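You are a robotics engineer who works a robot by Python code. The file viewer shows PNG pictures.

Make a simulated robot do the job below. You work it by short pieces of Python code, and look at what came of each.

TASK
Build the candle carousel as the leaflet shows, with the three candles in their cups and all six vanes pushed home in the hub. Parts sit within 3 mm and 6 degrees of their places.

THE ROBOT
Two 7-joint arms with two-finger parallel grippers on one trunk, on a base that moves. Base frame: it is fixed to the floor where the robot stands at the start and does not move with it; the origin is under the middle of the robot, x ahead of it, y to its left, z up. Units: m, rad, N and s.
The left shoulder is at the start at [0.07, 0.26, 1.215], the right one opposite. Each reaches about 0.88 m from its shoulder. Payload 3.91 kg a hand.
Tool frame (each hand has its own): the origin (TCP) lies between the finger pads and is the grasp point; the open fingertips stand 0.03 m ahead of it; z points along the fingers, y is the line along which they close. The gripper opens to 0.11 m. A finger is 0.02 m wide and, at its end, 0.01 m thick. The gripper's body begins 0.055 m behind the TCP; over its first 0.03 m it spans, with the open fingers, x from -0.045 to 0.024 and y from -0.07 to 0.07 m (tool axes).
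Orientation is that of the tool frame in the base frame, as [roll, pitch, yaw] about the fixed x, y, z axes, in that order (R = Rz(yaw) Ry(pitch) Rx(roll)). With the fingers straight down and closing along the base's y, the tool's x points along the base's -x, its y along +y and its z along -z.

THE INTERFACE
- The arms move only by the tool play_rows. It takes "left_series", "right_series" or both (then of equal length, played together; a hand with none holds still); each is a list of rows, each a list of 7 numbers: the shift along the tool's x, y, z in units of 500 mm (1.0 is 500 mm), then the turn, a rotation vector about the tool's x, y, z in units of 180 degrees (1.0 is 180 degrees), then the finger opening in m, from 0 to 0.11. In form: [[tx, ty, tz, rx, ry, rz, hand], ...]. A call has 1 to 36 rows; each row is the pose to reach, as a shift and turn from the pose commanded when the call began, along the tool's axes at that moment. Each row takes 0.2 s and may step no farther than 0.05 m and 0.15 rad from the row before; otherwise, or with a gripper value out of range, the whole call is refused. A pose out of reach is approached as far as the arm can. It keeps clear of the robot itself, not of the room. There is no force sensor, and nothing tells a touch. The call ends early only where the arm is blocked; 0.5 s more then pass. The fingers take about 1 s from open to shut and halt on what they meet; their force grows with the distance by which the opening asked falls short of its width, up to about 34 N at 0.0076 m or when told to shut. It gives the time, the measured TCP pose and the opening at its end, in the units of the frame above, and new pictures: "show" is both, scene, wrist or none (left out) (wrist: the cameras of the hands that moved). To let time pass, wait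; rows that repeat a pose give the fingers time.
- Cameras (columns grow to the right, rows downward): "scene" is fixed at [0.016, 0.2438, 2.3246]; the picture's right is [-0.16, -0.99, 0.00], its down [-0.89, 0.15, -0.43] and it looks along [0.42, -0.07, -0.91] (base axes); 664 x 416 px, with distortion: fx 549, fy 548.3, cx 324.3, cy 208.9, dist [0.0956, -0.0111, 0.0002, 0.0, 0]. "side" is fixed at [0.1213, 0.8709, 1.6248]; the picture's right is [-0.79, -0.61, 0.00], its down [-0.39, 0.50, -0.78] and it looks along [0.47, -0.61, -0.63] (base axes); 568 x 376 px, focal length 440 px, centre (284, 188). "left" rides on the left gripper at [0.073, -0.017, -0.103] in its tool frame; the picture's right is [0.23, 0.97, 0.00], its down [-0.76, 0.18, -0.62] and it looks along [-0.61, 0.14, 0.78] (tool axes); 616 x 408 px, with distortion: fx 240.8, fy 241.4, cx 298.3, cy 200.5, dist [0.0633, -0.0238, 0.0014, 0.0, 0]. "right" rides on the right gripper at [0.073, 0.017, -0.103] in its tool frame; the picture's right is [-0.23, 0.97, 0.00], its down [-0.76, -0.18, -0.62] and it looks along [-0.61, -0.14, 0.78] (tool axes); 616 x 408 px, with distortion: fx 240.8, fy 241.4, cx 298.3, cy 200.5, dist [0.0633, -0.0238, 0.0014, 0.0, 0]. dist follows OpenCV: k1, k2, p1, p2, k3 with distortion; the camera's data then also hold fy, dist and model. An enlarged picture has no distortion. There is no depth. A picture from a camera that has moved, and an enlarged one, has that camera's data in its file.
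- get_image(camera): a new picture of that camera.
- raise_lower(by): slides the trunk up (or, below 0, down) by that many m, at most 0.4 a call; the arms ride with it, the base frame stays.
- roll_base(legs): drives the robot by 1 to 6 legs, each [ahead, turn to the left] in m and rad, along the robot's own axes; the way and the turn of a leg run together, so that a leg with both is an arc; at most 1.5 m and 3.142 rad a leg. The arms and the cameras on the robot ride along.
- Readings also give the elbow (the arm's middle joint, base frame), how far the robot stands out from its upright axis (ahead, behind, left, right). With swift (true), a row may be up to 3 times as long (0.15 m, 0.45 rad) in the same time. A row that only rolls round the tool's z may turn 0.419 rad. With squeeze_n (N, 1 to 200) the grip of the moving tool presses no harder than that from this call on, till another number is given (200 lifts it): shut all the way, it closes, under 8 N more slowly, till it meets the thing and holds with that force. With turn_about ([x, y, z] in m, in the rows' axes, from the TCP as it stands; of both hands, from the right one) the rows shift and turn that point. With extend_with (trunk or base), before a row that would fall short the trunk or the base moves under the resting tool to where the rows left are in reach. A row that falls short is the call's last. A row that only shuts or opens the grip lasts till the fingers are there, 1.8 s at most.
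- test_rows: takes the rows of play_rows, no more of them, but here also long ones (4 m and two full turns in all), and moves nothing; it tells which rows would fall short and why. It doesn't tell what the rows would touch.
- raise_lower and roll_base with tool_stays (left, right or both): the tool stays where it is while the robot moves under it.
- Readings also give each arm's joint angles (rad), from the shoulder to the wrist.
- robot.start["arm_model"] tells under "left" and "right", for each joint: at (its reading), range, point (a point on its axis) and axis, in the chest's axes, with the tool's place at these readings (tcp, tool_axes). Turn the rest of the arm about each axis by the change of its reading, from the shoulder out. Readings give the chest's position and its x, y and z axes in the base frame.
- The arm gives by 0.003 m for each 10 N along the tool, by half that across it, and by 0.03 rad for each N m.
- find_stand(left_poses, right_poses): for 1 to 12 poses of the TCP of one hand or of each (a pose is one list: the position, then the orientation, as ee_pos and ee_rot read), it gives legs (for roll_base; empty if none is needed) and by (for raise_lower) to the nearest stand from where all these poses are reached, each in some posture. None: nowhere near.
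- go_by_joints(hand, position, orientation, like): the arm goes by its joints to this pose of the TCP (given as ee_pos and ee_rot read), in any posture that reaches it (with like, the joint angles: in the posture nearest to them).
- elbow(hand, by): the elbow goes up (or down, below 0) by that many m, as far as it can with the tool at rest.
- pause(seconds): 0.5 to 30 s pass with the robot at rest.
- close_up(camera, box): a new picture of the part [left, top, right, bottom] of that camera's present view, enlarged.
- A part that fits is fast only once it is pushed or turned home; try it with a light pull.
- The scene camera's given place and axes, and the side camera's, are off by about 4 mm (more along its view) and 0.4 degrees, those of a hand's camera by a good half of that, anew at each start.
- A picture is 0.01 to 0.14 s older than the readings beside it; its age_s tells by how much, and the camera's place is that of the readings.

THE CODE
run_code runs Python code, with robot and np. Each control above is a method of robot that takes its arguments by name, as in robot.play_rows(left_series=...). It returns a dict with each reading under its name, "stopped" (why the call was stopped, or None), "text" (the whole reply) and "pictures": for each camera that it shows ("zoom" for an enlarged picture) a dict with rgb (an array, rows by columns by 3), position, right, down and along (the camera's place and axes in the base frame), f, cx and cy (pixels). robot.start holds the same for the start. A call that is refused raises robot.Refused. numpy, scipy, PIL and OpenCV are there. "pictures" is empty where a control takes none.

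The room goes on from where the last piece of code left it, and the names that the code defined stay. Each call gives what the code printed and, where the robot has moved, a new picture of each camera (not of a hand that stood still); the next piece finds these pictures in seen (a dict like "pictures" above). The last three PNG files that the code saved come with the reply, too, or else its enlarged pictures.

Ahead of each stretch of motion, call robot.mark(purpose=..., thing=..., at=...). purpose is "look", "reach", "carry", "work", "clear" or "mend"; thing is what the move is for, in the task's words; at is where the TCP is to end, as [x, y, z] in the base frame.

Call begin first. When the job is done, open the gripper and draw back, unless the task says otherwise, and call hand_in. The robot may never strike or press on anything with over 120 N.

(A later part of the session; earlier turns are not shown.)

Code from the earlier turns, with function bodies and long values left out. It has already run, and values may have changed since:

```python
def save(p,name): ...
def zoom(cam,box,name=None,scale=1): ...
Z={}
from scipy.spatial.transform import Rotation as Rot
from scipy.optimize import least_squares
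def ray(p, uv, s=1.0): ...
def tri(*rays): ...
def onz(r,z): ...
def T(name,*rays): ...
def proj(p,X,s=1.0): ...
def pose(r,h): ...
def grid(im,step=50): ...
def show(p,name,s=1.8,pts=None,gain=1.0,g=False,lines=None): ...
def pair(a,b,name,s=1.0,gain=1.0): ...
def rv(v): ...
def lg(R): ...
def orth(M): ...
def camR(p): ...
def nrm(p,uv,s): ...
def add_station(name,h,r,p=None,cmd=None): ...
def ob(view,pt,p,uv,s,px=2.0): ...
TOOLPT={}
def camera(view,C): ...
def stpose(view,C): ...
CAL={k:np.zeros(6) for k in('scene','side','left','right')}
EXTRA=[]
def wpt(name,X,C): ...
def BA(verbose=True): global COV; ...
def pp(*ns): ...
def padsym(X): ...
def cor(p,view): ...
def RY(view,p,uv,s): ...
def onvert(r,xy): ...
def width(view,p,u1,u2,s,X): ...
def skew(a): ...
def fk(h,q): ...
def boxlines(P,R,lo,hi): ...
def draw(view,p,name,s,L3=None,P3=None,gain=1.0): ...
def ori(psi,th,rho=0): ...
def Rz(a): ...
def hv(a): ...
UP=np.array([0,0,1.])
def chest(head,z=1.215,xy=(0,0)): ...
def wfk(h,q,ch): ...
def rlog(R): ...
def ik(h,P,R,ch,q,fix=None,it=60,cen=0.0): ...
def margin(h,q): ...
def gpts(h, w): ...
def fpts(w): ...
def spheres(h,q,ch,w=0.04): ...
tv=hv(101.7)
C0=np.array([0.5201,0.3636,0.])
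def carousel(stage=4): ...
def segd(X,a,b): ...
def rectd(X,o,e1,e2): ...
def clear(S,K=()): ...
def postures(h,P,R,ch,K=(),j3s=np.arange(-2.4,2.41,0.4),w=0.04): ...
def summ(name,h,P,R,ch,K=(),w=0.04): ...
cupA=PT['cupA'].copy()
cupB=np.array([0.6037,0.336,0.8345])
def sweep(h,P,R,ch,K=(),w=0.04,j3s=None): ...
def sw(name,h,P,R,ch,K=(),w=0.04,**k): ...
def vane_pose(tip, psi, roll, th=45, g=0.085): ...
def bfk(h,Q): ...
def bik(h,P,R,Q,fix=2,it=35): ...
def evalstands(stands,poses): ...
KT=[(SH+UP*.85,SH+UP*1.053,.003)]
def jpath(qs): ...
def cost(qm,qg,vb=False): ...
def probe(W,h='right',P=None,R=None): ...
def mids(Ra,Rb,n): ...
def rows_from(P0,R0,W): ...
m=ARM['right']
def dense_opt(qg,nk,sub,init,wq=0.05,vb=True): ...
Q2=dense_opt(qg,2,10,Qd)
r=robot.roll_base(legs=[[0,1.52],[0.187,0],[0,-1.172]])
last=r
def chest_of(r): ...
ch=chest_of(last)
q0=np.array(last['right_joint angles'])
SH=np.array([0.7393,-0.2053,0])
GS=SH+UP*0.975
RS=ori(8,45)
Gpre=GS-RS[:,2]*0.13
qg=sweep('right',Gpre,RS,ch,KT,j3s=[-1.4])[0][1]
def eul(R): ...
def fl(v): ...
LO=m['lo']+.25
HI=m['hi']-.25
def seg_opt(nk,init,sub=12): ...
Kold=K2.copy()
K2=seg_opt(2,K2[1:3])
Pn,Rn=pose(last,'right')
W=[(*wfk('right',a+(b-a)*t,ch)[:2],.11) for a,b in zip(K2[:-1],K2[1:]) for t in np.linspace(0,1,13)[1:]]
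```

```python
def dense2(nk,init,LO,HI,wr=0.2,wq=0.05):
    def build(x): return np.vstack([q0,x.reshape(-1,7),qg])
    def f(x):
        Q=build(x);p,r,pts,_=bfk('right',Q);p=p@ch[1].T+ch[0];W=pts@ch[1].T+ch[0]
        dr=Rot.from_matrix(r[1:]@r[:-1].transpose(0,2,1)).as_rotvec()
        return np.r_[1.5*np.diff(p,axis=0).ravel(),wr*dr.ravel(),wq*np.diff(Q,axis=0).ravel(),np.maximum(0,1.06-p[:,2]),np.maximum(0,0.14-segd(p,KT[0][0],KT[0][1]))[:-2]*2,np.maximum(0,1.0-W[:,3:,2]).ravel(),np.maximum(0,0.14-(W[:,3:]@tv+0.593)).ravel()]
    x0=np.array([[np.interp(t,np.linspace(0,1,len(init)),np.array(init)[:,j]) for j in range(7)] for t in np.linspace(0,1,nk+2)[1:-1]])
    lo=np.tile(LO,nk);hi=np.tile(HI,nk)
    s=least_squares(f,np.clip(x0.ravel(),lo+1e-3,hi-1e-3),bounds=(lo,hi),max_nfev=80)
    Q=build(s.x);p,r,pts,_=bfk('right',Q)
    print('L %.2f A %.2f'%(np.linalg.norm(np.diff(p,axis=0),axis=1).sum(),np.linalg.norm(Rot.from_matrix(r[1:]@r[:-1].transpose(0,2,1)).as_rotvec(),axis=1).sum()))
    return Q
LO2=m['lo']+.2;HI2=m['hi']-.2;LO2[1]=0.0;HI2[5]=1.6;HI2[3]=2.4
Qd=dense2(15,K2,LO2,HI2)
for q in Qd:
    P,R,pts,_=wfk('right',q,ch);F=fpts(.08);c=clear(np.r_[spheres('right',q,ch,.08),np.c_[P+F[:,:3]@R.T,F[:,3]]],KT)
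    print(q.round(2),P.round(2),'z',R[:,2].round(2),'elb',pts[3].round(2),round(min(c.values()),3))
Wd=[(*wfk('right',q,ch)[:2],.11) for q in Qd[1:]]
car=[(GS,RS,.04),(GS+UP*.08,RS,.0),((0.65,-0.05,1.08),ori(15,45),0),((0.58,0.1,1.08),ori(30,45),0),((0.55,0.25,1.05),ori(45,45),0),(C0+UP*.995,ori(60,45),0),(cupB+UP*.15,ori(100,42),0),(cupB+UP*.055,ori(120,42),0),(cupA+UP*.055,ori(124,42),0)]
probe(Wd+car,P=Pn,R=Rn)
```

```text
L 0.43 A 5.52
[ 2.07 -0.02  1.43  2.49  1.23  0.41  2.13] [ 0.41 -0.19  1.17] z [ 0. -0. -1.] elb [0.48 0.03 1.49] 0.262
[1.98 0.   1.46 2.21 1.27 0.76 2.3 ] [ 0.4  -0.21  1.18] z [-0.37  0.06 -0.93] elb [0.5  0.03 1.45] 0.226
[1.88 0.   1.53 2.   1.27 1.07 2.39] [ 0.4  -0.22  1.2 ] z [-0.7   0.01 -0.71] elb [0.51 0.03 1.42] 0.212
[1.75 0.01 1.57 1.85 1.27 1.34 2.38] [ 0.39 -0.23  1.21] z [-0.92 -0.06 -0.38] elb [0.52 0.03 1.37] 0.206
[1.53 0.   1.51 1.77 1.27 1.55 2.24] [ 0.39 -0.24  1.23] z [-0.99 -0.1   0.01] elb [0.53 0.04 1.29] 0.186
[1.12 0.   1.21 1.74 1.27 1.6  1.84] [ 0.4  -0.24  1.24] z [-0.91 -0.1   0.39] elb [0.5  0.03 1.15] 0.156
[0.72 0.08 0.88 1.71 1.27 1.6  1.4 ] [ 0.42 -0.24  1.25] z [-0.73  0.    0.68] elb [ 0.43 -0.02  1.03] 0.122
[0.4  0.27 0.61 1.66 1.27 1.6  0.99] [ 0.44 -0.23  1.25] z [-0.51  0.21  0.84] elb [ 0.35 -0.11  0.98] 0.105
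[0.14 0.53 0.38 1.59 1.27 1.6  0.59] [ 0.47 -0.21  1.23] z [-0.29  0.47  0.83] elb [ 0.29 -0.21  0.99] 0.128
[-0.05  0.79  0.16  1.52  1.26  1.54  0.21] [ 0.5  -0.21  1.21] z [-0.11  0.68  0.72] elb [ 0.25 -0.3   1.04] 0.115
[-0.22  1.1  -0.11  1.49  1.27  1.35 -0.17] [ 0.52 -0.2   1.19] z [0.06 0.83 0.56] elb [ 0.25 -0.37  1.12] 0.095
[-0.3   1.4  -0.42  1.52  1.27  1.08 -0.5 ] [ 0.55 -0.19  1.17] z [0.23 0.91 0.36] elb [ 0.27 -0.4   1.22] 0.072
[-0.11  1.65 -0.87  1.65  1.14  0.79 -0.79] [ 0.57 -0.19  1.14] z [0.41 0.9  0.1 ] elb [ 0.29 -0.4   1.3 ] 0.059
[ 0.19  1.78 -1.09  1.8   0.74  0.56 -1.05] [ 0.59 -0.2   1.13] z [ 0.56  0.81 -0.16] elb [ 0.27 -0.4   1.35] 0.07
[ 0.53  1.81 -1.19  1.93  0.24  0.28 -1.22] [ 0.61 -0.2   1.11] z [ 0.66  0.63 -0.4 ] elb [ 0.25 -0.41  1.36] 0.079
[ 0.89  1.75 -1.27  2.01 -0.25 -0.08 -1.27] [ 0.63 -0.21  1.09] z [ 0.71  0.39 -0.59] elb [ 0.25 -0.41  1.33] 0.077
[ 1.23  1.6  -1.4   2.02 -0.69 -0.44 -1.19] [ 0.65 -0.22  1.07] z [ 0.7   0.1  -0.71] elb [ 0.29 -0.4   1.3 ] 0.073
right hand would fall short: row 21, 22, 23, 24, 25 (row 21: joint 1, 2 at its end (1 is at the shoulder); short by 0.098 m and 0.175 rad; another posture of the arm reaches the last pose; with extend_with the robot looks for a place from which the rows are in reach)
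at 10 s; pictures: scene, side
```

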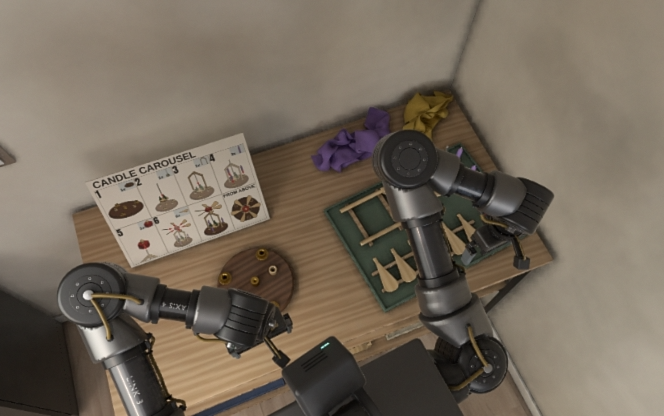

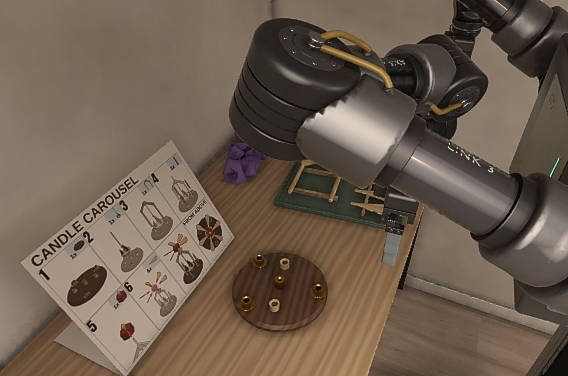

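```python
RS=ori(-12,42);GS=SH+UP*0.972;Gpre=GS-RS[:,2]*0.075
for o_ in sweep('right',Gpre,RS,ch,KT,j3s=[-2.0,-1.6,-1.2,-0.8,-0.4]): print(o_[1].round(2),wfk('right',o_[1],ch)[2][3])
qg=sweep('right',Gpre,RS,ch,KT,j3s=[-1.3])[0][1]
car=[(GS,RS,.04),(GS+UP*.08,RS,.0),((0.65,-0.05,1.08),ori(10,42),0),((0.58,0.1,1.08),ori(30,42),0),((0.55,0.25,1.05),ori(45,42),0),(C0+UP*.995,ori(60,42),0),(cupB+UP*.15,ori(100,42),0),(cupB+UP*.055,ori(120,42),0),(cupA+UP*.055,ori(124,42),0)]
cands={}
for j2max in(1.2,1.0):
    HI2[1]=j2max
    Qd=dense2(15,Qd,LO2,HI2);cands[j2max]=Qd
    cs=[]
    for q in Qd:
        P,R,pts,_=wfk('right',q,ch);F=fpts(.06);c=clear(np.r_[spheres('right',q,ch,.06),np.c_[P+F[:,:3]@R.T,F[:,3]]],KT);cs.append(round(float(min(c.values())),3))
    print(cs)
    Wd=[(*wfk('right',q,ch)[:2],.11) for q in Qd[1:]]
    probe(Wd+car,P=Pn,R=Rn)
for q in Qd:
    P,R,pts,_=wfk('right',q,ch);print(q.round(2),P.round(2),'z',R[:,2].round(2),'elb',pts[3].round(2))
```

```text
[ 1.72  1.3  -2.    1.9  -0.87 -0.68 -0.65] [ 0.3844 -0.348   1.3059]
[ 1.41  1.32 -1.6   1.89 -0.96 -0.71 -0.69] [ 0.3777 -0.3522  1.279 ]
[ 1.1   1.32 -1.2   1.88 -1.05 -0.74 -0.74] [ 0.3722 -0.3533  1.253 ]
[ 0.8   1.27 -0.8   1.87 -1.15 -0.78 -0.79] [ 0.3671 -0.3505  1.222 ]
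[ 0.56  1.16 -0.4   1.86 -1.3  -0.85 -0.87] [ 0.3626 -0.3388  1.1773]
L 0.46 A 5.78
[0.265, 0.225, 0.211, 0.207, 0.167, 0.138, 0.117, 0.102, 0.12, 0.096, 0.082, 0.072, 0.078, 0.1, 0.09, 0.056, 0.035]
right hand would fall short: row 21, 22, 23, 24, 25 (row 21: joint 1, 2 at its end (1 is at the shoulder); short by 0.099 m and 0.175 rad; another posture of the arm reaches the last pose; with extend_with the robot looks for a place from which the rows are in reach) 

L 0.46 A 5.77
[0.265, 0.225, 0.211, 0.206, 0.168, 0.138, 0.118, 0.101, 0.121, 0.097, 0.088, 0.077, 0.083, 0.102, 0.089, 0.055, 0.035]
right hand would fall short: row 21, 22, 23, 24, 25 (row 21: joint 1, 2 at its end (1 is at the shoulder); short by 0.099 m and 0.175 rad; another posture of the arm reaches the last pose; with extend_with the robot looks for a place from which the rows are in reach) 

[ 2.07 -0.02  1.43  2.49  1.23  0.41  2.13] [ 0.41 -0.19  1.17] z [ 0. -0. -1.] elb [0.48 0.03 1.49]
[1.97 0.   1.47 2.19 1.27 0.78 2.32] [ 0.4  -0.21  1.18] z [-0.4   0.06 -0.92] elb [0.5  0.03 1.45]
[1.86 0.   1.55 1.98 1.27 1.1  2.41] [ 0.4  -0.22  1.2 ] z [-0.74  0.   -0.67] elb [0.51 0.03 1.41]
[1.72 0.01 1.59 1.83 1.27 1.38 2.4 ] [ 0.4  -0.23  1.21] z [-0.95 -0.07 -0.31] elb [0.53 0.03 1.35]
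[1.47 0.   1.52 1.74 1.27 1.59 2.23] [ 0.4  -0.24  1.23] z [-0.99 -0.11  0.12] elb [0.53 0.04 1.26]
[0.99 0.   1.14 1.72 1.27 1.6  1.74] [ 0.4  -0.24  1.24] z [-0.86 -0.09  0.51] elb [0.48 0.02 1.1 ]
[0.57 0.12 0.82 1.69 1.21 1.6  1.25] [ 0.42 -0.24  1.24] z [-0.63  0.06  0.77] elb [ 0.39 -0.05  1.  ]
[0.24 0.35 0.57 1.64 1.13 1.6  0.76] [ 0.45 -0.23  1.23] z [-0.38  0.31  0.87] elb [ 0.3  -0.15  0.97]
[-0.07  0.6   0.43  1.62  0.86  1.57  0.16] [ 0.47 -0.22  1.21] z [-0.16  0.55  0.82] elb [ 0.23 -0.25  0.99]
[-0.35  0.81  0.39  1.64  0.55  1.44 -0.4 ] [ 0.5  -0.22  1.19] z [0.06 0.72 0.69] elb [ 0.18 -0.33  1.05]
[-0.58  0.94  0.48  1.7   0.21  1.23 -0.82] [ 0.52 -0.21  1.17] z [0.28 0.82 0.5 ] elb [ 0.16 -0.37  1.11]
[-0.71  0.98  0.65  1.78 -0.14  0.95 -1.1 ] [ 0.55 -0.21  1.15] z [0.47 0.84 0.26] elb [ 0.15 -0.39  1.14]
[-0.69  0.97  0.78  1.88 -0.47  0.59 -1.25] [ 0.57 -0.2   1.12] z [ 0.63  0.78 -0.01] elb [ 0.15 -0.38  1.13]
[-0.54  0.95  0.81  1.98 -0.77  0.18 -1.29] [ 0.59 -0.19  1.1 ] z [ 0.72  0.63 -0.28] elb [ 0.17 -0.38  1.12]
[-0.3   0.97  0.71  2.06 -1.04 -0.25 -1.23] [ 0.62 -0.19  1.08] z [ 0.76  0.41 -0.5 ] elb [ 0.22 -0.36  1.1 ]
[ 0.07  1.    0.35  2.   -1.27 -0.66 -1.12] [ 0.66 -0.19  1.05] z [ 0.74  0.13 -0.66] elb [ 0.29 -0.34  1.11]
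[ 1.17  1.32 -1.3   1.89 -1.03 -0.73 -0.73] [ 0.69 -0.19  1.03] z [ 0.65 -0.14 -0.74] elb [ 0.37 -0.35  1.26]
at 10 s; pictures: scene, side
```

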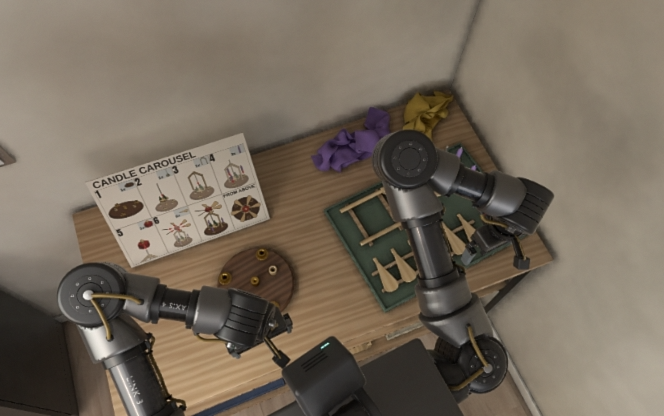

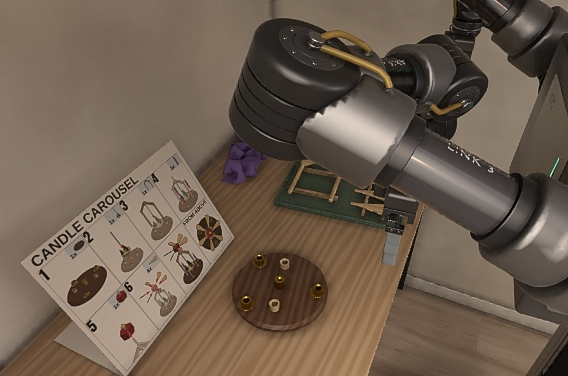

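```python
def dense3(nk,init,LO,HI,ex=0.2,wr=0.2,wq=0.06):
    def build(x): return np.vstack([q0,x.reshape(-1,7),qg])
    def f(x):
        Q=build(x);p,r,pts,_=bfk('right',Q);p=p@ch[1].T+ch[0];W=pts@ch[1].T+ch[0]
        dr=Rot.from_matrix(r[1:]@r[:-1].transpose(0,2,1)).as_rotvec()
        return np.r_[1.2*np.diff(p,axis=0).ravel(),wr*dr.ravel(),wq*np.diff(Q,axis=0).ravel(),np.maximum(0,1.06-p[:,2]),np.maximum(0,0.16-segd(p,KT[0][0],KT[0][1]))[:-3]*2,np.maximum(0,1.0-W[:,3:,2]).ravel(),np.maximum(0,0.14-(W[:,3:]@tv+0.593)).ravel(),3*np.maximum(0,ex-pts[:-2,3,0])]
    x0=np.array([[np.interp(t,np.linspace(0,1,len(init)),np.array(init)[:,j]) for j in range(7)] for t in np.linspace(0,1,nk+2)[1:-1]])
    lo=np.tile(LO,nk);hi=np.tile(HI,nk)
    s=least_squares(f,np.clip(x0.ravel(),lo+1e-3,hi-1e-3),bounds=(lo,hi),max_nfev=80)
    Q=build(s.x);p,r,pts,_=bfk('right',Q)
    print('L %.2f A %.2f'%(np.linalg.norm(np.diff(p,axis=0),axis=1).sum(),np.linalg.norm(Rot.from_matrix(r[1:]@r[:-1].transpose(0,2,1)).as_rotvec(),axis=1).sum()))
    return Q
HI2[1]=1.35
for ex in(0.18,0.24,0.30):
    Qd=dense3(15,Qd,LO2,HI2,ex);cands[ex]=Qd
    cs=[]
    for q in Qd:
        P,R,pts,_=wfk('right',q,ch);F=fpts(.06);c=clear(np.r_[spheres('right',q,ch,.06),np.c_[P+F[:,:3]@R.T,F[:,3]]],KT);cs.append(round(float(min(c.values())),3))
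    print(cs)
    Wd=[(*wfk('right',q,ch)[:2],.11) for q in Qd[1:]]
    probe(Wd+car,P=Pn,R=Rn)
for q in cands[.24]:
    P,R,pts,_=wfk('right',q,ch);print(q.round(2),P.round(2),'z',R[:,2].round(2),'elb',pts[3].round(2))
```

```text
L 0.63 A 5.84
[0.265, 0.222, 0.206, 0.202, 0.194, 0.153, 0.124, 0.106, 0.09, 0.083, 0.095, 0.075, 0.075, 0.098, 0.054, 0.021, 0.035]
every row is in reach 

L 0.68 A 6.02
[0.265, 0.219, 0.205, 0.203, 0.169, 0.124, 0.095, 0.066, 0.043, 0.03, 0.048, 0.086, 0.083, 0.095, 0.055, 0.009, 0.035]
every row is in reach 

L 0.73 A 6.29
[0.265, 0.217, 0.206, 0.197, 0.142, 0.093, 0.055, 0.024, -0.002, -0.01, 0.02, 0.059, 0.068, 0.075, 0.054, 0.001, 0.035]
right hand would fall short: row 14, 15, 16, 17, 18, 19, 20, 21, 22, 23, 24, 25 (row 14: joint 4, 5 at its end (1 is at the shoulder); short by 0.016 m and 0.192 rad; another posture of the arm reaches the last pose; with extend_with the robot looks for a place from which the rows are in reach) 

[ 2.07 -0.02  1.43  2.49  1.23  0.41  2.13] [ 0.41 -0.19  1.17] z [ 0. -0. -1.] elb [0.48 0.03 1.49]
[1.97 0.   1.46 2.15 1.27 0.77 2.38] [ 0.41 -0.22  1.19] z [-0.39  0.01 -0.92] elb [0.5  0.03 1.45]
[1.87 0.   1.51 1.89 1.27 1.1  2.52] [ 0.42 -0.24  1.21] z [-0.72 -0.09 -0.69] elb [0.51 0.03 1.41]
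[1.72 0.   1.52 1.71 1.27 1.39 2.55] [ 0.43 -0.25  1.24] z [-0.92 -0.21 -0.32] elb [0.53 0.04 1.36]
[1.48 0.   1.4  1.59 1.27 1.59 2.42] [ 0.45 -0.26  1.26] z [-0.96 -0.26  0.1 ] elb [0.53 0.04 1.27]
[1.09 0.   1.03 1.56 1.16 1.6  1.96] [ 0.47 -0.25  1.28] z [-0.84 -0.24  0.48] elb [0.49 0.03 1.14]
[0.78 0.08 0.74 1.54 0.91 1.6  1.43] [ 0.51 -0.22  1.29] z [-0.68 -0.12  0.73] elb [ 0.44 -0.01  1.05]
[0.57 0.26 0.5  1.47 0.65 1.6  0.93] [ 0.55 -0.19  1.29] z [-0.51  0.09  0.86] elb [ 0.4  -0.09  1.01]
[0.48 0.48 0.28 1.37 0.38 1.6  0.46] [ 0.6  -0.16  1.28] z [-0.37  0.33  0.87] elb [ 0.38 -0.17  1.02]
[0.51 0.71 0.04 1.23 0.09 1.6  0.01] [ 0.65 -0.14  1.27] z [-0.26  0.56  0.79] elb [ 0.39 -0.23  1.06]
[ 0.67  0.94 -0.33  1.08 -0.3   1.6  -0.48] [ 0.68 -0.12  1.25] z [-0.16  0.79  0.59] elb [ 0.4  -0.28  1.14]
[ 0.93  1.09 -0.73  1.03 -0.68  1.46 -0.9 ] [ 0.7  -0.11  1.22] z [-0.03  0.95  0.3 ] elb [ 0.41 -0.31  1.2 ]
[ 1.13  1.15 -0.91  1.05 -1.03  1.13 -1.15] [ 0.72 -0.1   1.19] z [ 0.11  0.99 -0.07] elb [ 0.42 -0.32  1.24]
[ 1.25  1.17 -0.94  1.15 -1.21  0.7  -1.18] [ 0.73 -0.11  1.17] z [ 0.21  0.87 -0.45] elb [ 0.42 -0.32  1.26]
[ 1.29  1.18 -1.    1.31 -1.27  0.28 -1.11] [ 0.73 -0.13  1.12] z [ 0.32  0.59 -0.74] elb [ 0.42 -0.32  1.27]
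[ 1.22  1.31 -1.12  1.68 -1.1  -0.18 -0.89] [ 0.71 -0.16  1.07] z [ 0.51  0.24 -0.82] elb [ 0.38 -0.35  1.27]
[ 1.17  1.32 -1.3   1.89 -1.03 -0.73 -0.73] [ 0.69 -0.19  1.03] z [ 0.65 -0.14 -0.74] elb [ 0.37 -0.35  1.26]
at 10 s; pictures: scene, side
```

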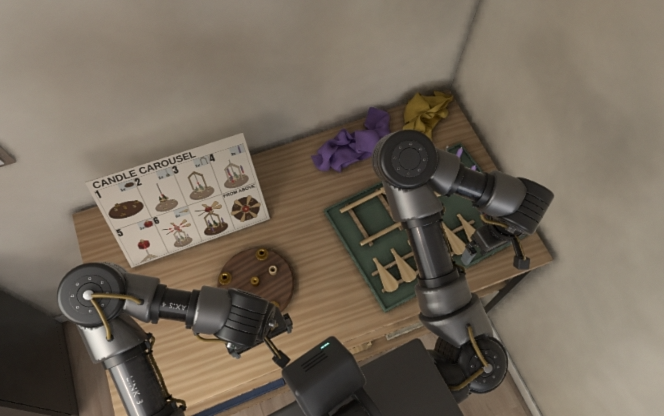

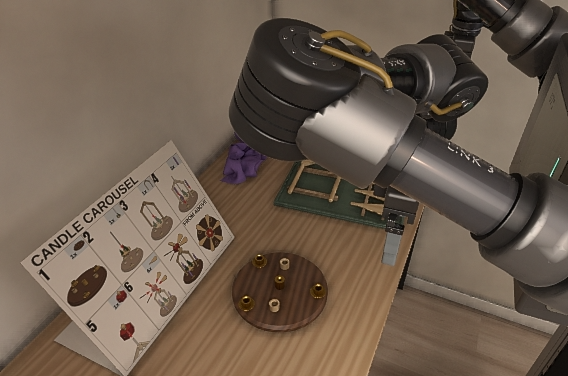

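```python
Gmid=np.array([0.63,-0.12,1.10]);Rmid=ori(-5,42)
qg=sweep('right',Gmid,Rmid,ch,KT,j3s=[-1.3])[0][1];print(qg)
def dense3(nk,init,LO,HI,ex=0.2,wr=0.2,wq=0.06):
    def build(x): return np.vstack([q0,x.reshape(-1,7),qg])
    def f(x):
        Q=build(x);p,r,pts,_=bfk('right',Q);p=p@ch[1].T+ch[0];W=pts@ch[1].T+ch[0]
        dr=Rot.from_matrix(r[1:]@r[:-1].transpose(0,2,1)).as_rotvec()
        X=np.vstack([p,(p+W[:,5])/2,W[:,5],W[:,4]])
        return np.r_[1.2*np.diff(p,axis=0).ravel(),wr*dr.ravel(),wq*np.diff(Q,axis=0).ravel(),np.maximum(0,1.09-p[:,2]),np.maximum(0,0.17-segd(X,KT[0][0],KT[0][1]))*1.5,np.maximum(0,1.0-W[:,3:,2]).ravel(),np.maximum(0,0.14-(W[:,3:]@tv+0.593)).ravel(),3*np.maximum(0,ex-pts[:-2,3,0])]
    x0=np.array([[np.interp(t,np.linspace(0,1,len(init)),np.array(init)[:,j]) for j in range(7)] for t in np.linspace(0,1,nk+2)[1:-1]])
    lo=np.tile(LO,nk);hi=np.tile(HI,nk)
    s=least_squares(f,np.clip(x0.ravel(),lo+1e-3,hi-1e-3),bounds=(lo,hi),max_nfev=80)
    Q=build(s.x);p,r,pts,_=bfk('right',Q)
    print('L %.2f A %.2f'%(np.linalg.norm(np.diff(p,axis=0),axis=1).sum(),np.linalg.norm(Rot.from_matrix(r[1:]@r[:-1].transpose(0,2,1)).as_rotvec(),axis=1).sum()))
    return Q
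Qd=dense3(15,cands[.18],LO2,HI2,0.19)
for q in Qd:
    P,R,pts,_=wfk('right',q,ch);F=fpts(.06);c=clear(np.r_[spheres('right',q,ch,.06),np.c_[P+F[:,:3]@R.T,F[:,3]]],KT)
    print(q.round(2),P.round(2),'z',R[:,2].round(2),'elb',pts[3].round(2),round(min(c.values()),3))
Wd=[(*wfk('right',q,ch)[:2],.11) for q in Qd[1:]]
probe(Wd+[(Gpre,RS,.04)]+car,P=Pn,R=Rn)

# ---- path helpers
def dense_path(P0,R0,w0,W,blend=0.03):
    """W: list of (P,R,w[,blend]); straight pieces with rounded corners; returns fine samples"""
    K=[(np.array(P0,float),R0,w0,0)]+[(np.array(k[0],float),k[1],k[2],k[3] if len(k)>3 else blend) for k in W]
    def lerp(a,b,t): return (a[0]+(b[0]-a[0])*t,a[1]@rv(lg(a[1].T@b[1])*t),a[2]+(b[2]-a[2])*t)
    def dist(a,b): return max(np.linalg.norm(a[0]-b[0]),np.linalg.norm(lg(a[1].T@b[1]))/3,1e-6)
    out=[K[0][:3]];cur=K[0][:3]
    for i in range(1,len(K)):
        if i<len(K)-1 and K[i][3]>0:
            A=lerp(K[i],K[i-1],min(.5,K[i][3]/dist(K[i],K[i-1])));B_=lerp(K[i],K[i+1],min(.5,K[i][3]/dist(K[i],K[i+1])))
            out+=[lerp(cur,A,t) for t in np.linspace(0,1,9)[1:]]
            out+=[lerp(lerp(A,K[i],t),lerp(K[i],B_,t),t) for t in np.linspace(0,1,9)[1:]];cur=B_
        else:
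            out+=[lerp(cur,K[i],t) for t in np.linspace(0,1,9)[1:]];cur=K[i][:3]
    return out,lerp
def sample(P0,R0,w0,W,v=0.04,om=0.135,blend=0.03,v0=0.012,v1=0.008,acc=0.010,nmin=1):
    S,lerp=dense_path(P0,R0,w0,W,blend)
    ds=np.array([max(np.linalg.norm(a[0]-b[0]),np.linalg.norm(lg(a[1].T@b[1]))*v/om,1e-7) for a,b in zip(S[:-1],S[1:])]);s=np.r_[0,np.cumsum(ds)];L=s[-1]
    x=np.linspace(0,L,400);vel=np.minimum(v,np.minimum(np.sqrt(min(v0,v)**2*.3+2*acc*x),np.sqrt(min(v1,v)**2*.3+2*acc*0.6*(L-x))))
    t=np.r_[0,np.cumsum(np.diff(x)/((vel[1:]+vel[:-1])/2))];n=max(nmin,int(np.ceil(t[-1])))
    out=[]
    for sx in np.interp(np.linspace(0,t[-1],n+1)[1:],t,x):
        i=min(np.searchsorted(s,sx,side='right')-1,len(ds)-1);out.append(lerp(S[i],S[i+1],min(1,(sx-s[i])/ds[i])))
    return out
CMD={}
for h,S in(('left','L1'),('right','R1')):
    P,R=stpose(S,CAL);CMD[h]=[P,R,0.11]
LOG=[]
def brief(r,hs):
    print('t',r.get('time'),'stopped',r['stopped'],end=' ')
    extra=[l for l in r['text'].split('\n') if ':' not in l or not l.split(':')[0] in('time','left_ee_pos','left_ee_rot','left_width','left_joint angles','left_elbow','right_ee_pos','right_ee_rot','right_width','right_joint angles','right_elbow','trunk travel left (down, up)','robot x, y, heading','stands out','chest position','chest axes')]
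    print(extra if extra else '')
    for h in hs:
        P,R=pose(r,h);print(' ',h,P,'dP',((P-CMD[h][0])*1000).round(1),'dR',(lg(R@CMD[h][1].T)*1000).round(1),'w',r[h+'_width'],'q',np.round(r[h+'_joint angles'],2),'elb',np.round(r[h+'_elbow'],2))
def play(seq,quiet=False,**kw):
    """seq: {hand:[(P,R,w),...]} absolute poses, one per row"""
    global last
    n=max(len(s) for s in seq.values());seq={h:list(s)+[s[-1]]*(n-len(s)) for h,s in seq.items()}
    parts=int(np.ceil(n/36));cut=np.linspace(0,n,parts+1).round().astype(int)
    for a,b in zip(cut[:-1],cut[1:]):
        args={h+'_series':rows_from(CMD[h][0],CMD[h][1],s[a:b]) for h,s in seq.items()}
        r=robot.play_rows(**args,**kw);last=r
        for h,s in seq.items(): CMD[h]=[s[b-1][0].copy(),s[b-1][1].copy(),s[b-1][2]];LOG.append((h,CMD[h][0],CMD[h][1],*pose(r,h)))
        if not quiet: brief(r,seq.keys())
        if r['stopped'] or 'short' in r['text'] or 'blocked' in r['text']: print('!!',r['text']);raise RuntimeError('stopped')
    return r
def path(h,W,**k): return sample(*CMD[h],W,**k)
def test(h,S):
    idx=np.unique(np.linspace(0,len(S)-1,min(36,len(S))).round().astype(int))
    r=robot.test_rows(**{h+'_series':rows_from(CMD[h][0],CMD[h][1],[S[i] for i in idx])});print(r['text']);return 'every row' in r['text']
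def check_steps(h,S):
    rows=np.array(rows_from(CMD[h][0],CMD[h][1],S));rows=np.vstack([np.zeros(7),rows]);d=np.diff(rows,axis=0)
    print(len(S),'rows; max step',np.linalg.norm(d[:,:3],axis=1).max()*.5,np.linalg.norm(d[:,3:6],axis=1).max()*np.pi)
```

```text
Traceback (most recent call last):
  File "code35", line 3, in <module>
    qg=sweep('right',Gmid,Rmid,ch,KT,j3s=[-1.3])[0][1];print(qg)
       ~~~~~~~~~~~~~~~~~~~~~~~~~~~~~~~~~~~~~~~~~^^^
IndexError: list index out of range
at 10 s; pictures: none, as the robot has not moved
```

```python
Gmid=np.array([0.635,-0.13,1.09]);Rmid=ori(15,42)
qg=sweep('right',Gmid,Rmid,ch,KT,j3s=[-1.3])[0][1];print(qg)
def dense3(nk,init,LO,HI,ex=0.2,wr=0.2,wq=0.06):
    def build(x): return np.vstack([q0,x.reshape(-1,7),qg])
    def f(x):
        Q=build(x);p,r,pts,_=bfk('right',Q);p=p@ch[1].T+ch[0];W=pts@ch[1].T+ch[0]
        dr=Rot.from_matrix(r[1:]@r[:-1].transpose(0,2,1)).as_rotvec()
        X=np.vstack([p,(p+W[:,5])/2,W[:,5],W[:,4]])
        return np.r_[1.2*np.diff(p,axis=0).ravel(),wr*dr.ravel(),wq*np.diff(Q,axis=0).ravel(),np.maximum(0,1.09-p[:,2]),np.maximum(0,0.17-segd(X,KT[0][0],KT[0][1]))*1.5,np.maximum(0,1.0-W[:,3:,2]).ravel(),np.maximum(0,0.14-(W[:,3:]@tv+0.593)).ravel(),3*np.maximum(0,ex-pts[:-2,3,0])]
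    x0=np.array([[np.interp(t,np.linspace(0,1,len(init)),np.array(init)[:,j]) for j in range(7)] for t in np.linspace(0,1,nk+2)[1:-1]])
    lo=np.tile(LO,nk);hi=np.tile(HI,nk)
    s=least_squares(f,np.clip(x0.ravel(),lo+1e-3,hi-1e-3),bounds=(lo,hi),max_nfev=80)
    Q=build(s.x);p,r,pts,_=bfk('right',Q)
    print('L %.2f A %.2f'%(np.linalg.norm(np.diff(p,axis=0),axis=1).sum(),np.linalg.norm(Rot.from_matrix(r[1:]@r[:-1].transpose(0,2,1)).as_rotvec(),axis=1).sum()))
    return Q
# ---- path helpers
def dense_path(P0,R0,w0,W,blend=0.03):
    """W: list of (P,R,w[,blend]); straight pieces with rounded corners; returns fine samples"""
    K=[(np.array(P0,float),R0,w0,0)]+[(np.array(k[0],float),k[1],k[2],k[3] if len(k)>3 else blend) for k in W]
    def lerp(a,b,t): return (a[0]+(b[0]-a[0])*t,a[1]@rv(lg(a[1].T@b[1])*t),a[2]+(b[2]-a[2])*t)
    def dist(a,b): return max(np.linalg.norm(a[0]-b[0]),np.linalg.norm(lg(a[1].T@b[1]))/3,1e-6)
    out=[K[0][:3]];cur=K[0][:3]
    for i in range(1,len(K)):
        if i<len(K)-1 and K[i][3]>0:
            A=lerp(K[i],K[i-1],min(.5,K[i][3]/dist(K[i],K[i-1])));B_=lerp(K[i],K[i+1],min(.5,K[i][3]/dist(K[i],K[i+1])))
            out+=[lerp(cur,A,t) for t in np.linspace(0,1,9)[1:]]
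            out+=[lerp(lerp(A,K[i],t),lerp(K[i],B_,t),t) for t in np.linspace(0,1,9)[1:]];cur=B_
        else:
            out+=[lerp(cur,K[i],t) for t in np.linspace(0,1,9)[1:]];cur=K[i][:3]
    return out,lerp
def sample(P0,R0,w0,W,v=0.04,om=0.125,blend=0.03,v0=0.012,v1=0.008,acc=0.010,nmin=1):
    S,lerp=dense_path(P0,R0,w0,W,blend)
    ds=np.array([max(np.linalg.norm(a[0]-b[0]),np.linalg.norm(lg(a[1].T@b[1]))*v/om,1e-7) for a,b in zip(S[:-1],S[1:])]);s=np.r_[0,np.cumsum(ds)];L=s[-1]
    x=np.linspace(0,L,400);vel=np.minimum(v,np.minimum(np.sqrt(min(v0,v)**2*.3+2*acc*x),np.sqrt(min(v1,v)**2*.3+2*acc*0.6*(L-x))))
    t=np.r_[0,np.cumsum(np.diff(x)/((vel[1:]+vel[:-1])/2))];n=max(nmin,int(np.ceil(t[-1])))
    out=[]
    for sx in np.interp(np.linspace(0,t[-1],n+1)[1:],t,x):
        i=min(np.searchsorted(s,sx,side='right')-1,len(ds)-1);out.append(lerp(S[i],S[i+1],min(1,(sx-s[i])/ds[i])))
    return out
CMD={}
for h,S in(('left','L1'),('right','R1')):
    P,R=stpose(S,CAL);CMD[h]=[P,R,0.11]
LOG=[]
KNOWN=('time','left_ee_pos','left_ee_rot','left_width','left_joint angles','left_elbow','right_ee_pos','right_ee_rot','right_width','right_joint angles','right_elbow','trunk travel left (down, up)','robot x, y, heading','stands out','chest position','chest axes')
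def brief(r,hs):
    extra=[l for l in r['text'].split('\n') if l.split(':')[0] not in KNOWN]
    print('t',r.get('time'),'stopped',r['stopped'],extra if extra else '')
    for h in hs:
        P,R=pose(r,h);print(' ',h,P,'dP',((P-CMD[h][0])*1000).round(1),'dR',(lg(R@CMD[h][1].T)*1000).round(1),'w',r[h+'_width'],'q',np.round(r[h+'_joint angles'],2),'elb',np.round(r[h+'_elbow'],2))
def play(seq,quiet=False,**kw):
    """seq: {hand:[(P,R,w),...]} absolute poses, one per row"""
    global last
    n=max(len(s) for s in seq.values());seq={h:list(s)+[s[-1]]*(n-len(s)) for h,s in seq.items()}
    parts=int(np.ceil(n/36));cut=np.linspace(0,n,parts+1).round().astype(int)
    for a,b in zip(cut[:-1],cut[1:]):
        args={h+'_series':rows_from(CMD[h][0],CMD[h][1],s[a:b]) for h,s in seq.items()}
        r=robot.play_rows(**args,**kw);last=r
        for h,s in seq.items(): CMD[h]=[s[b-1][0].copy(),s[b-1][1].copy(),s[b-1][2]];LOG.append((h,CMD[h][0],CMD[h][1],*pose(r,h)))
        if not quiet: brief(r,seq.keys())
        if r['stopped'] or 'short' in r['text'] or 'blocked' in r['text']: print('!!',r['text']);raise RuntimeError('stopped')
    return r
def path(h,W,**k): return sample(*CMD[h],W,**k)
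def test(h,S):
    idx=np.unique(np.linspace(0,len(S)-1,min(36,len(S))).round().astype(int))
    r=robot.test_rows(**{h+'_series':rows_from(CMD[h][0],CMD[h][1],[S[i] for i in idx])});print(r['text']);return 'every row' in r['text']
Qd=dense3(15,cands[.18],LO2,HI2,0.19)
for q in Qd:
    P,R,pts,_=wfk('right',q,ch);F=fpts(.06);c=clear(np.r_[spheres('right',q,ch,.06),np.c_[P+F[:,:3]@R.T,F[:,3]]],KT)
    print(q.round(2),P.round(2),'z',R[:,2].round(2),'elb',pts[3].round(2),round(min(c.values()),3))
Wd=[(*wfk('right',q,ch)[:2],.11) for q in Qd[1:]]
probe(Wd+[(Gpre,RS,.04)]+car,P=Pn,R=Rn)
```

```text
[ 1.3165  1.4502 -1.3     2.1578 -1.0101 -0.478  -0.9886]
L 0.68 A 5.09
[ 2.07 -0.02  1.43  2.49  1.23  0.41  2.13] [ 0.41 -0.19  1.17] z [ 0. -0. -1.] elb [0.48 0.03 1.49] 0.265
[2.   0.   1.38 2.27 1.27 0.77 2.3 ] [ 0.38 -0.21  1.2 ] z [-0.34  0.06 -0.94] elb [0.49 0.03 1.46] 0.23
[1.91 0.   1.37 2.12 1.27 1.08 2.4 ] [ 0.37 -0.22  1.23] z [-0.66  0.05 -0.75] elb [0.51 0.03 1.43] 0.213
[1.75 0.   1.32 2.02 1.27 1.33 2.38] [ 0.35 -0.22  1.26] z [-0.89  0.04 -0.46] elb [0.52 0.04 1.37] 0.207
[1.44 0.   1.12 1.99 1.27 1.5  2.17] [ 0.34 -0.22  1.29] z [-0.99  0.04 -0.11] elb [0.53 0.04 1.26] 0.213
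[1.07 0.   0.87 2.   1.01 1.6  1.66] [ 0.36 -0.19  1.32] z [-0.98  0.07  0.21] elb [0.49 0.03 1.13] 0.236
[0.69 0.14 0.61 2.   0.69 1.6  1.  ] [ 0.38 -0.16  1.33] z [-0.89  0.14  0.44] elb [ 0.42 -0.04  1.03] 0.149
[0.44 0.39 0.44 1.96 0.31 1.6  0.38] [ 0.42 -0.13  1.34] z [-0.78  0.3   0.55] elb [ 0.37 -0.14  1.  ] 0.123
[ 0.34  0.66  0.31  1.87 -0.1   1.6  -0.21] [ 0.46 -0.1   1.33] z [-0.69  0.48  0.54] elb [ 0.35 -0.24  1.03] 0.153
[ 0.41  0.93  0.09  1.74 -0.54  1.6  -0.78] [ 0.5  -0.08  1.32] z [-0.62  0.63  0.46] elb [ 0.36 -0.3   1.11] 0.151
[ 0.59  1.13 -0.18  1.65 -0.91  1.49 -1.22] [ 0.53 -0.06  1.29] z [-0.5   0.82  0.29] elb [ 0.37 -0.33  1.18] 0.12
[ 0.77  1.22 -0.38  1.6  -1.15  1.27 -1.42] [ 0.56 -0.06  1.26] z [-0.34  0.94  0.04] elb [ 0.37 -0.34  1.22] 0.11
[ 0.92  1.26 -0.52  1.6  -1.25  0.99 -1.45] [ 0.59 -0.06  1.23] z [-0.17  0.95 -0.25] elb [ 0.38 -0.35  1.24] 0.107
[ 1.06  1.29 -0.66  1.67 -1.27  0.68 -1.38] [ 0.61 -0.06  1.19] z [ 0.01  0.85 -0.52] elb [ 0.38 -0.35  1.26] 0.105
[ 1.16  1.31 -0.8   1.8  -1.27  0.34 -1.25] [ 0.63 -0.07  1.16] z [ 0.21  0.66 -0.72] elb [ 0.37 -0.35  1.27] 0.104
[ 1.21  1.35 -0.95  1.98 -1.23 -0.04 -1.08] [ 0.64 -0.09  1.13] z [ 0.42  0.41 -0.81] elb [ 0.37 -0.36  1.28] 0.101
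[ 1.32  1.45 -1.3   2.16 -1.01 -0.48 -0.99] [ 0.63 -0.13  1.09] z [ 0.65  0.17 -0.74] elb [ 0.34 -0.38  1.29] 0.082
every row is in reach
at 10 s; pictures: scene, side
```

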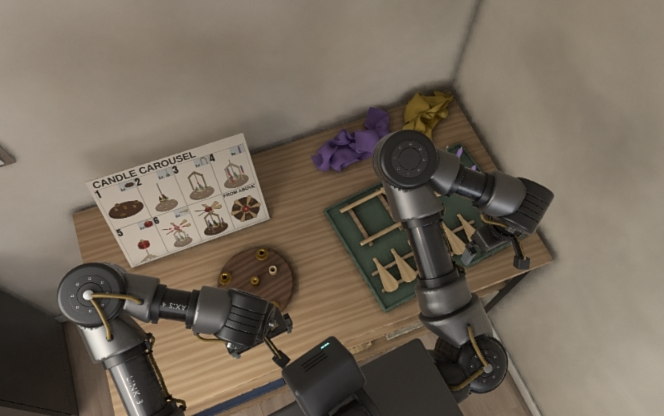

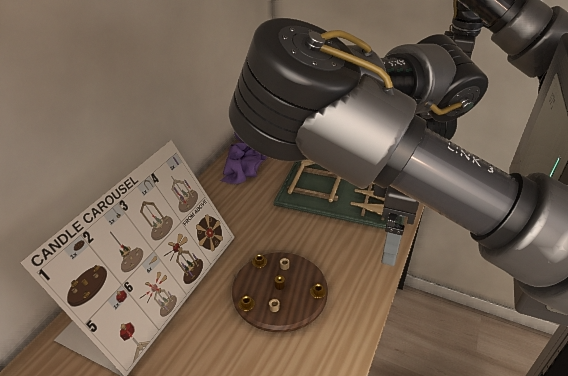

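```python
def half(a,b): return ((a[0]+b[0])/2,a[1]@rv(lg(a[1].T@b[1])/2),(a[2]+b[2])/2)
def play(seq,quiet=False,**kw):
    global last
    n=max(len(s) for s in seq.values());seq={h:list(s)+[s[-1]]*(n-len(s)) for h,s in seq.items()}
    while True:
        n=len(next(iter(seq.values())))
        if n==0: return last
        while True:
            n=len(next(iter(seq.values())));b=int(np.ceil(n/np.ceil(n/36)));bad=None
            args={h+'_series':rows_from(CMD[h][0],CMD[h][1],s[:b]) for h,s in seq.items()}
            for rows in args.values():
                d=np.diff(np.vstack([np.zeros(7),rows]),axis=0)
                k=np.where((np.linalg.norm(d[:,:3],axis=1)*.5>0.0495)|(np.linalg.norm(d[:,3:6],axis=1)*np.pi>0.149))[0]
                if len(k): bad=k[0] if bad is None else min(bad,k[0])
            if bad is None: break
            for h,s in seq.items(): s.insert(bad,half(s[bad-1] if bad else CMD[h],s[bad]))
        r=robot.play_rows(**args,**kw);last=r
        for h,s in seq.items(): CMD[h]=[s[b-1][0].copy(),s[b-1][1].copy(),s[b-1][2]];LOG.append((h,CMD[h][0],CMD[h][1],*pose(r,h)))
        if not quiet: brief(r,seq.keys())
        if r['stopped'] or 'short' in r['text'] or 'blocked' in r['text']: print('!!',r['text']);raise RuntimeError('stopped')
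        seq={h:s[b:] for h,s in seq.items()}
Gpre=GS-RS[:,2]*0.09
W=[(P,R,0.11-0.06*(i+1)/16,0.06) for i,(P,R,_) in enumerate(Wd)]+[(Gpre,RS,0.045)]
S=path('right',W,om=0.12);print(len(S))
if test('right',S):
    robot.mark(purpose='reach',thing='shaft with the tree disc',at=fl(GS))
    play({'right':S})
```

```text
51
every row is in reach
t 15.5 stopped None ["right joints allow a turn about the tool's z of: [4.538, -3.84]"]
  right [ 0.5005 -0.0784  1.3144] dP [ 1.5 -0.4  0.3] dR [2.7 2.9 2.1] w 0.0769 q [ 0.56  0.95 -0.41  1.66  1.21  1.6   0.58] elb [ 0.39 -0.29  1.12]
t 21.2 stopped None ["right joints allow a turn about the tool's z of: [3.665, -2.443]"]
  right [ 0.6799 -0.1927  1.0398] dP [-0.5  0.1  0.9] dR [ 1.8  2.7 -2.5] w 0.0452 q [ 1.85  1.3  -2.12  1.95 -0.9  -0.68 -0.59] elb [ 0.38 -0.35  1.32]
at 21 s; pictures: scene, right, side
```

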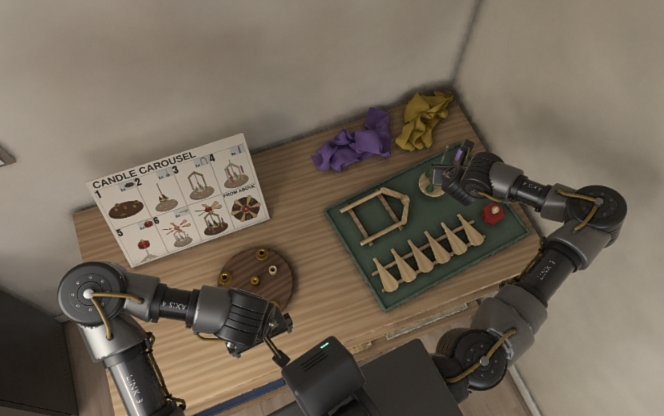

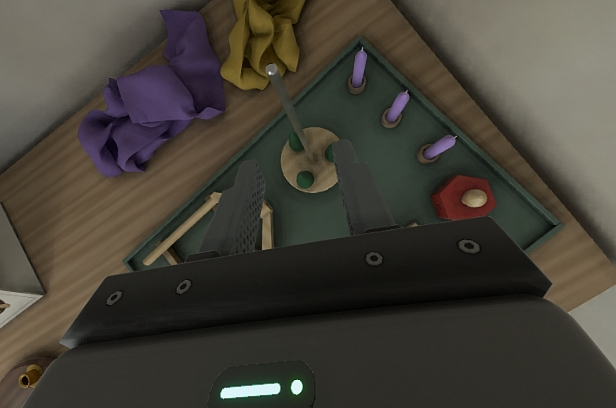

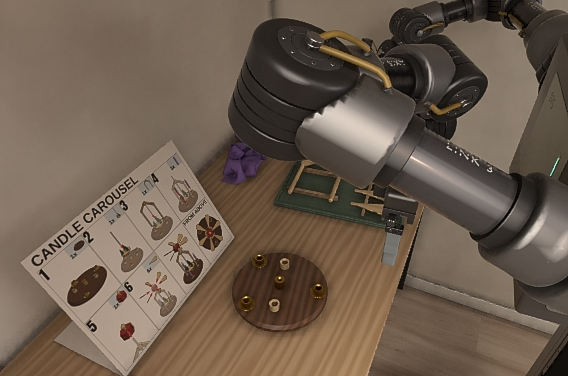

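```python
add_station('R2','right',last,seen['right'])
Z['R2s']=zoom('right',[225,55,385,200],'a.png',1.8)
Z['R2c']=zoom('right',[335,30,475,175],'b.png',1.8)
Z['R2h']=zoom('right',[420,160,515,230],'c.png',1.8)
```

```text
at 21 s; pictures: a.png, b.png, c.png
```

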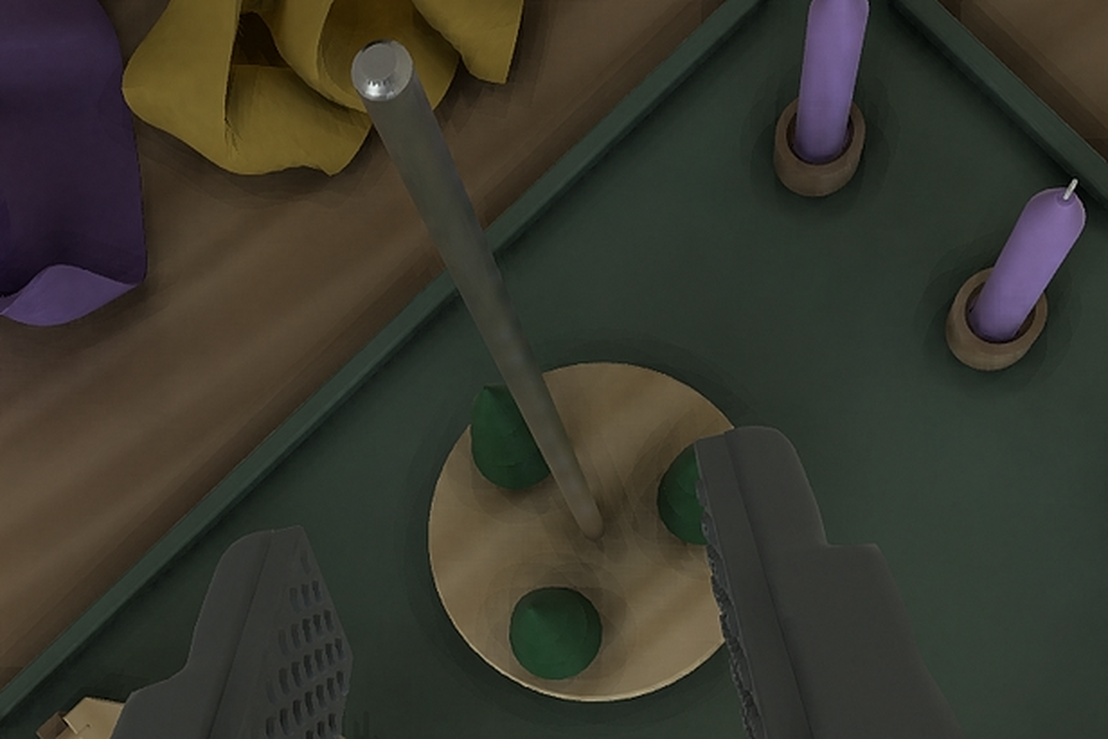

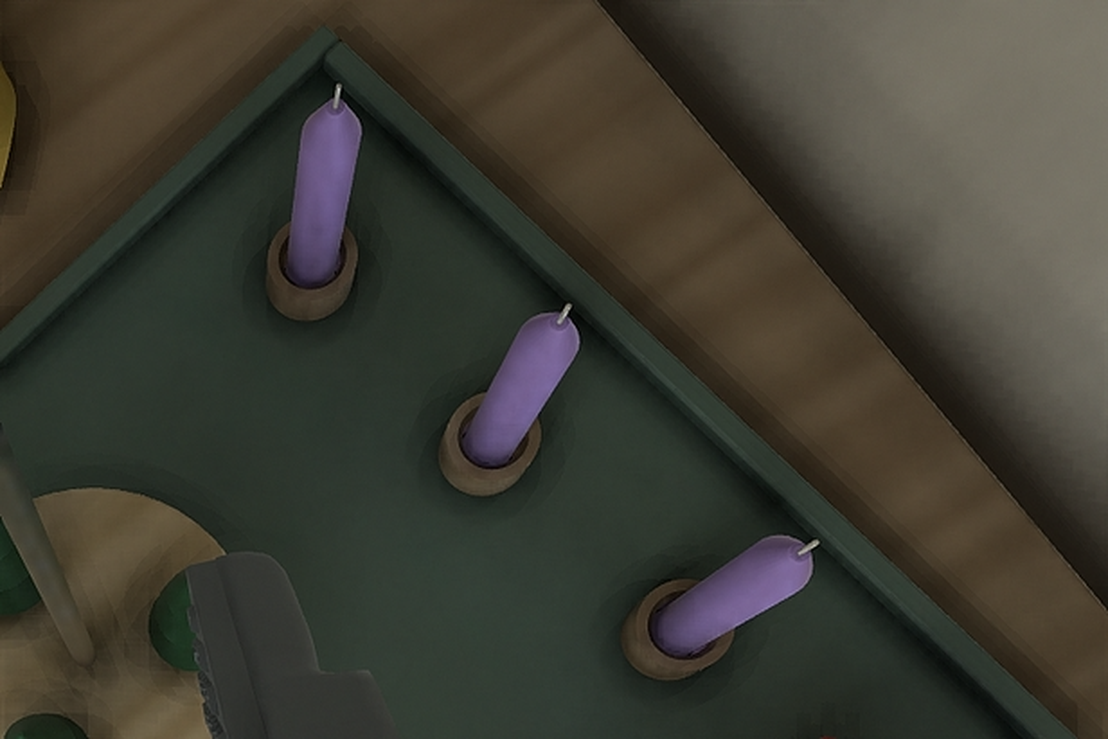

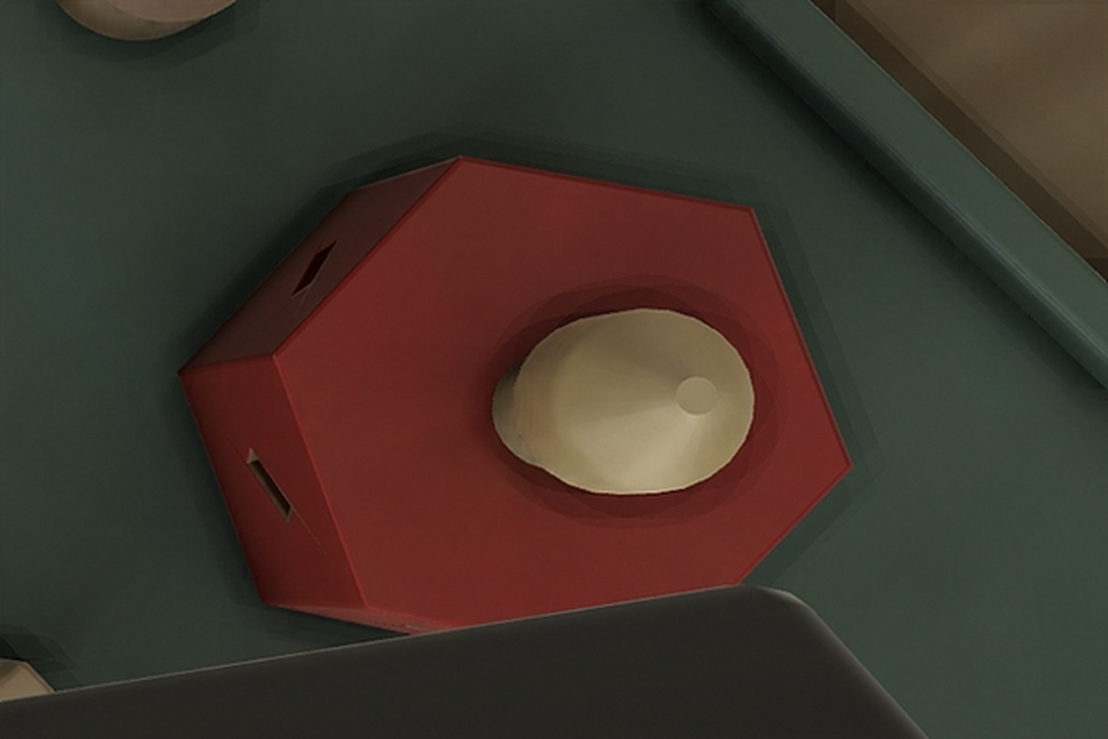

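```python
for n,q in dict(c1=(336,106),c2=(561,321),c3=(799,553)).items(): ob('R2',n,Z['R2c'],q,1.8,2)
ob('R2','knob',Z['R2h'],(697,396),1.8,2)
ob('R2','shtop',Z['R2s'],(379,65),1.8,2);ob('scene','shtop',Z['s_hub'],(412,47),1.6,1.5)
ob('R2','shfoot',Z['R2s'],(592,528),1.8,3);ob('scene','shfoot',Z['s_hub'],(318,299),1.6,2.5);ob('side','shfoot',Z['d_hub'],(279,510),1.8,3);ob('R1','shfoot',Z['R1c'],(750,486),1.8,3)
ob('R2','tree1',Z['R2s'],(487,386),1.8,3)
for nm,q,xyz in(('e',(302,525),(.01,-.0226,.027)),('f',(354,660),(-.01,-.0226,.027)),('g',(694,441),(.01,.0226,.027))):
    TOOLPT['Rpad'+nm]=(np.array(xyz),np.array([.003,.0002,.009]));ob('R2','Rpad'+nm+'@R2',Z['R2s'],q,1.8,3)
EXTRA.append(lambda X:np.array([X['Rpade'][0]-X['Rpada'][0],X['Rpade'][2]-X['Rpada'][2],X['Rpadf'][0]-X['Rpadb'][0],X['Rpadf'][2]-X['Rpadb'][2],X['Rpadg'][0]-X['Rpada'][0],X['Rpadg'][2]-X['Rpada'][2]])/0.0001)
for n,q in dict(A=(460,156),B=(753,208),C=(852,467),F=(274,356),E=(365,606)).items(): print(n,onz(RY('R2',Z['R2h'],q,1.8),0.839))
for q in[(719,436),(789,463),(803,532),(743,567),(673,546),(661,477)]: print(q,onz(RY('scene',Z['s_hub'],q,1.6),0.839))
for q in[(725,421),(880,436),(880,483),(797,503),(721,470)]: print(q,onz(RY('side',Z['d_hub'],q,1.8),0.839))
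for q in[(272,93),(361,148),(364,232),(182,131)]: print(q,onz(RY('R1',Z['R1c'],q,1.8),0.839))
s=BA();pp('shtop','shfoot','c1','c2','c3','knob','bear','Rpada')
```

```text
A [ 0.6493 -0.3604  0.839 ]
B [ 0.6316 -0.3863  0.839 ]
C [ 0.6006 -0.3836  0.839 ]
F [ 0.6357 -0.3326  0.839 ]
E [ 0.6052 -0.3301  0.839 ]
(719, 436) [ 0.6504 -0.3612  0.839 ]
(789, 463) [ 0.6331 -0.3871  0.839 ]
(803, 532) [ 0.6009 -0.3833  0.839 ]
(743, 567) [ 0.5893 -0.3535  0.839 ]
(673, 546) [ 0.6035 -0.3271  0.839 ]
(661, 477) [ 0.6356 -0.3312  0.839 ]
(725, 421) [ 0.6519 -0.3621  0.839 ]
(880, 436) [ 0.6037 -0.3862  0.839 ]
(880, 483) [ 0.5897 -0.3578  0.839 ]
(797, 503) [ 0.6066 -0.3287  0.839 ]
(721, 470) [ 0.6375 -0.332   0.839 ]
(272, 93) [ 0.5878 -0.3549  0.839 ]
(361, 148) [ 0.6056 -0.3305  0.839 ]
(364, 232) [ 0.6373 -0.3334  0.839 ]
(182, 131) [ 0.603  -0.3844  0.839 ]
rms 0.5366472115221707
  big R1 shfoot [0.5 2.9]
scene [-1.3 -0.7  2.9  1.1 -2.8 -1.4] +- [2.8 2.6 1.8 1.6 1.7 1.2]
side [ 2.  -1.7  2.1  3.5  3.7  3.3] +- [2.  2.1 2.2 1.7 1.6 1.4]
left [-1.1 -0.9  1.9  0.7  0.6  0.7] +- [0.3 0.8 1.1 2.  1.5 1.2]
right [ 0.9 -0.9  1.3  1.5 -1.2  0.9] +- [0.2 0.8 1.1 1.6 1.2 1.1]
shtop [ 0.7389 -0.2052  1.0517] [1.6 0.5 2.4]
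shfoot [ 0.7391 -0.206   0.8443] [1.1 0.8 2.2]
c1 [ 0.8215 -0.304   0.8836] [1.2 0.8 1.7]
c2 [ 0.7554 -0.3273  0.8836] [1.  0.7 1.7]
c3 [ 0.6892 -0.3502  0.8836] [0.9 0.8 1.7]
knob [ 0.6193 -0.3577  0.8672] [0.8 0.8 1.8]
bear [0.5196 0.3636 0.8427] [0.8 0.8 1.8]
Rpada [ 0.0099 -0.055   0.0279] [0.1 0.2 1.1]
at 21 s; pictures: none, as the robot has not moved
```

```python
def sync(h,gain=0.5,stn=None):
    P,R=pose(last,h) if stn is None else stpose(stn,CAL)
    CMD[h][0]=CMD[h][0]+gain*(P-CMD[h][0]);CMD[h][1]=rv(gain*lg(R@CMD[h][1].T))@CMD[h][1]
def grip(h,w,n=1,**kw): return play({h:[(CMD[h][0],CMD[h][1],w)]*n},**kw)
sync('right',0.7,'R2')
SHp=np.array([0.7390,-0.2055,0.970]);GS=SHp-RS[:,2]*0.008
robot.mark(purpose='reach',thing='shaft with the tree disc',at=fl(GS))
S=path('right',[(GS,RS,0.03)],v=0.025)
play({'right':S+[(GS,RS,0.0)]},squeeze_n=20)
```

```text
t 25.3 stopped None ["right joints allow a turn about the tool's z of: [3.84, -2.269]"]
  right [ 0.7337 -0.2032  0.9755] dP [-0.1  1.2 -0.4] dR [-7.4 -0.5 -2. ] w 0.0058 q [ 1.66  1.18 -2.14  1.67 -0.61 -0.61 -0.75] elb [ 0.42 -0.32  1.3 ]
at 25 s; pictures: scene, right, side
```

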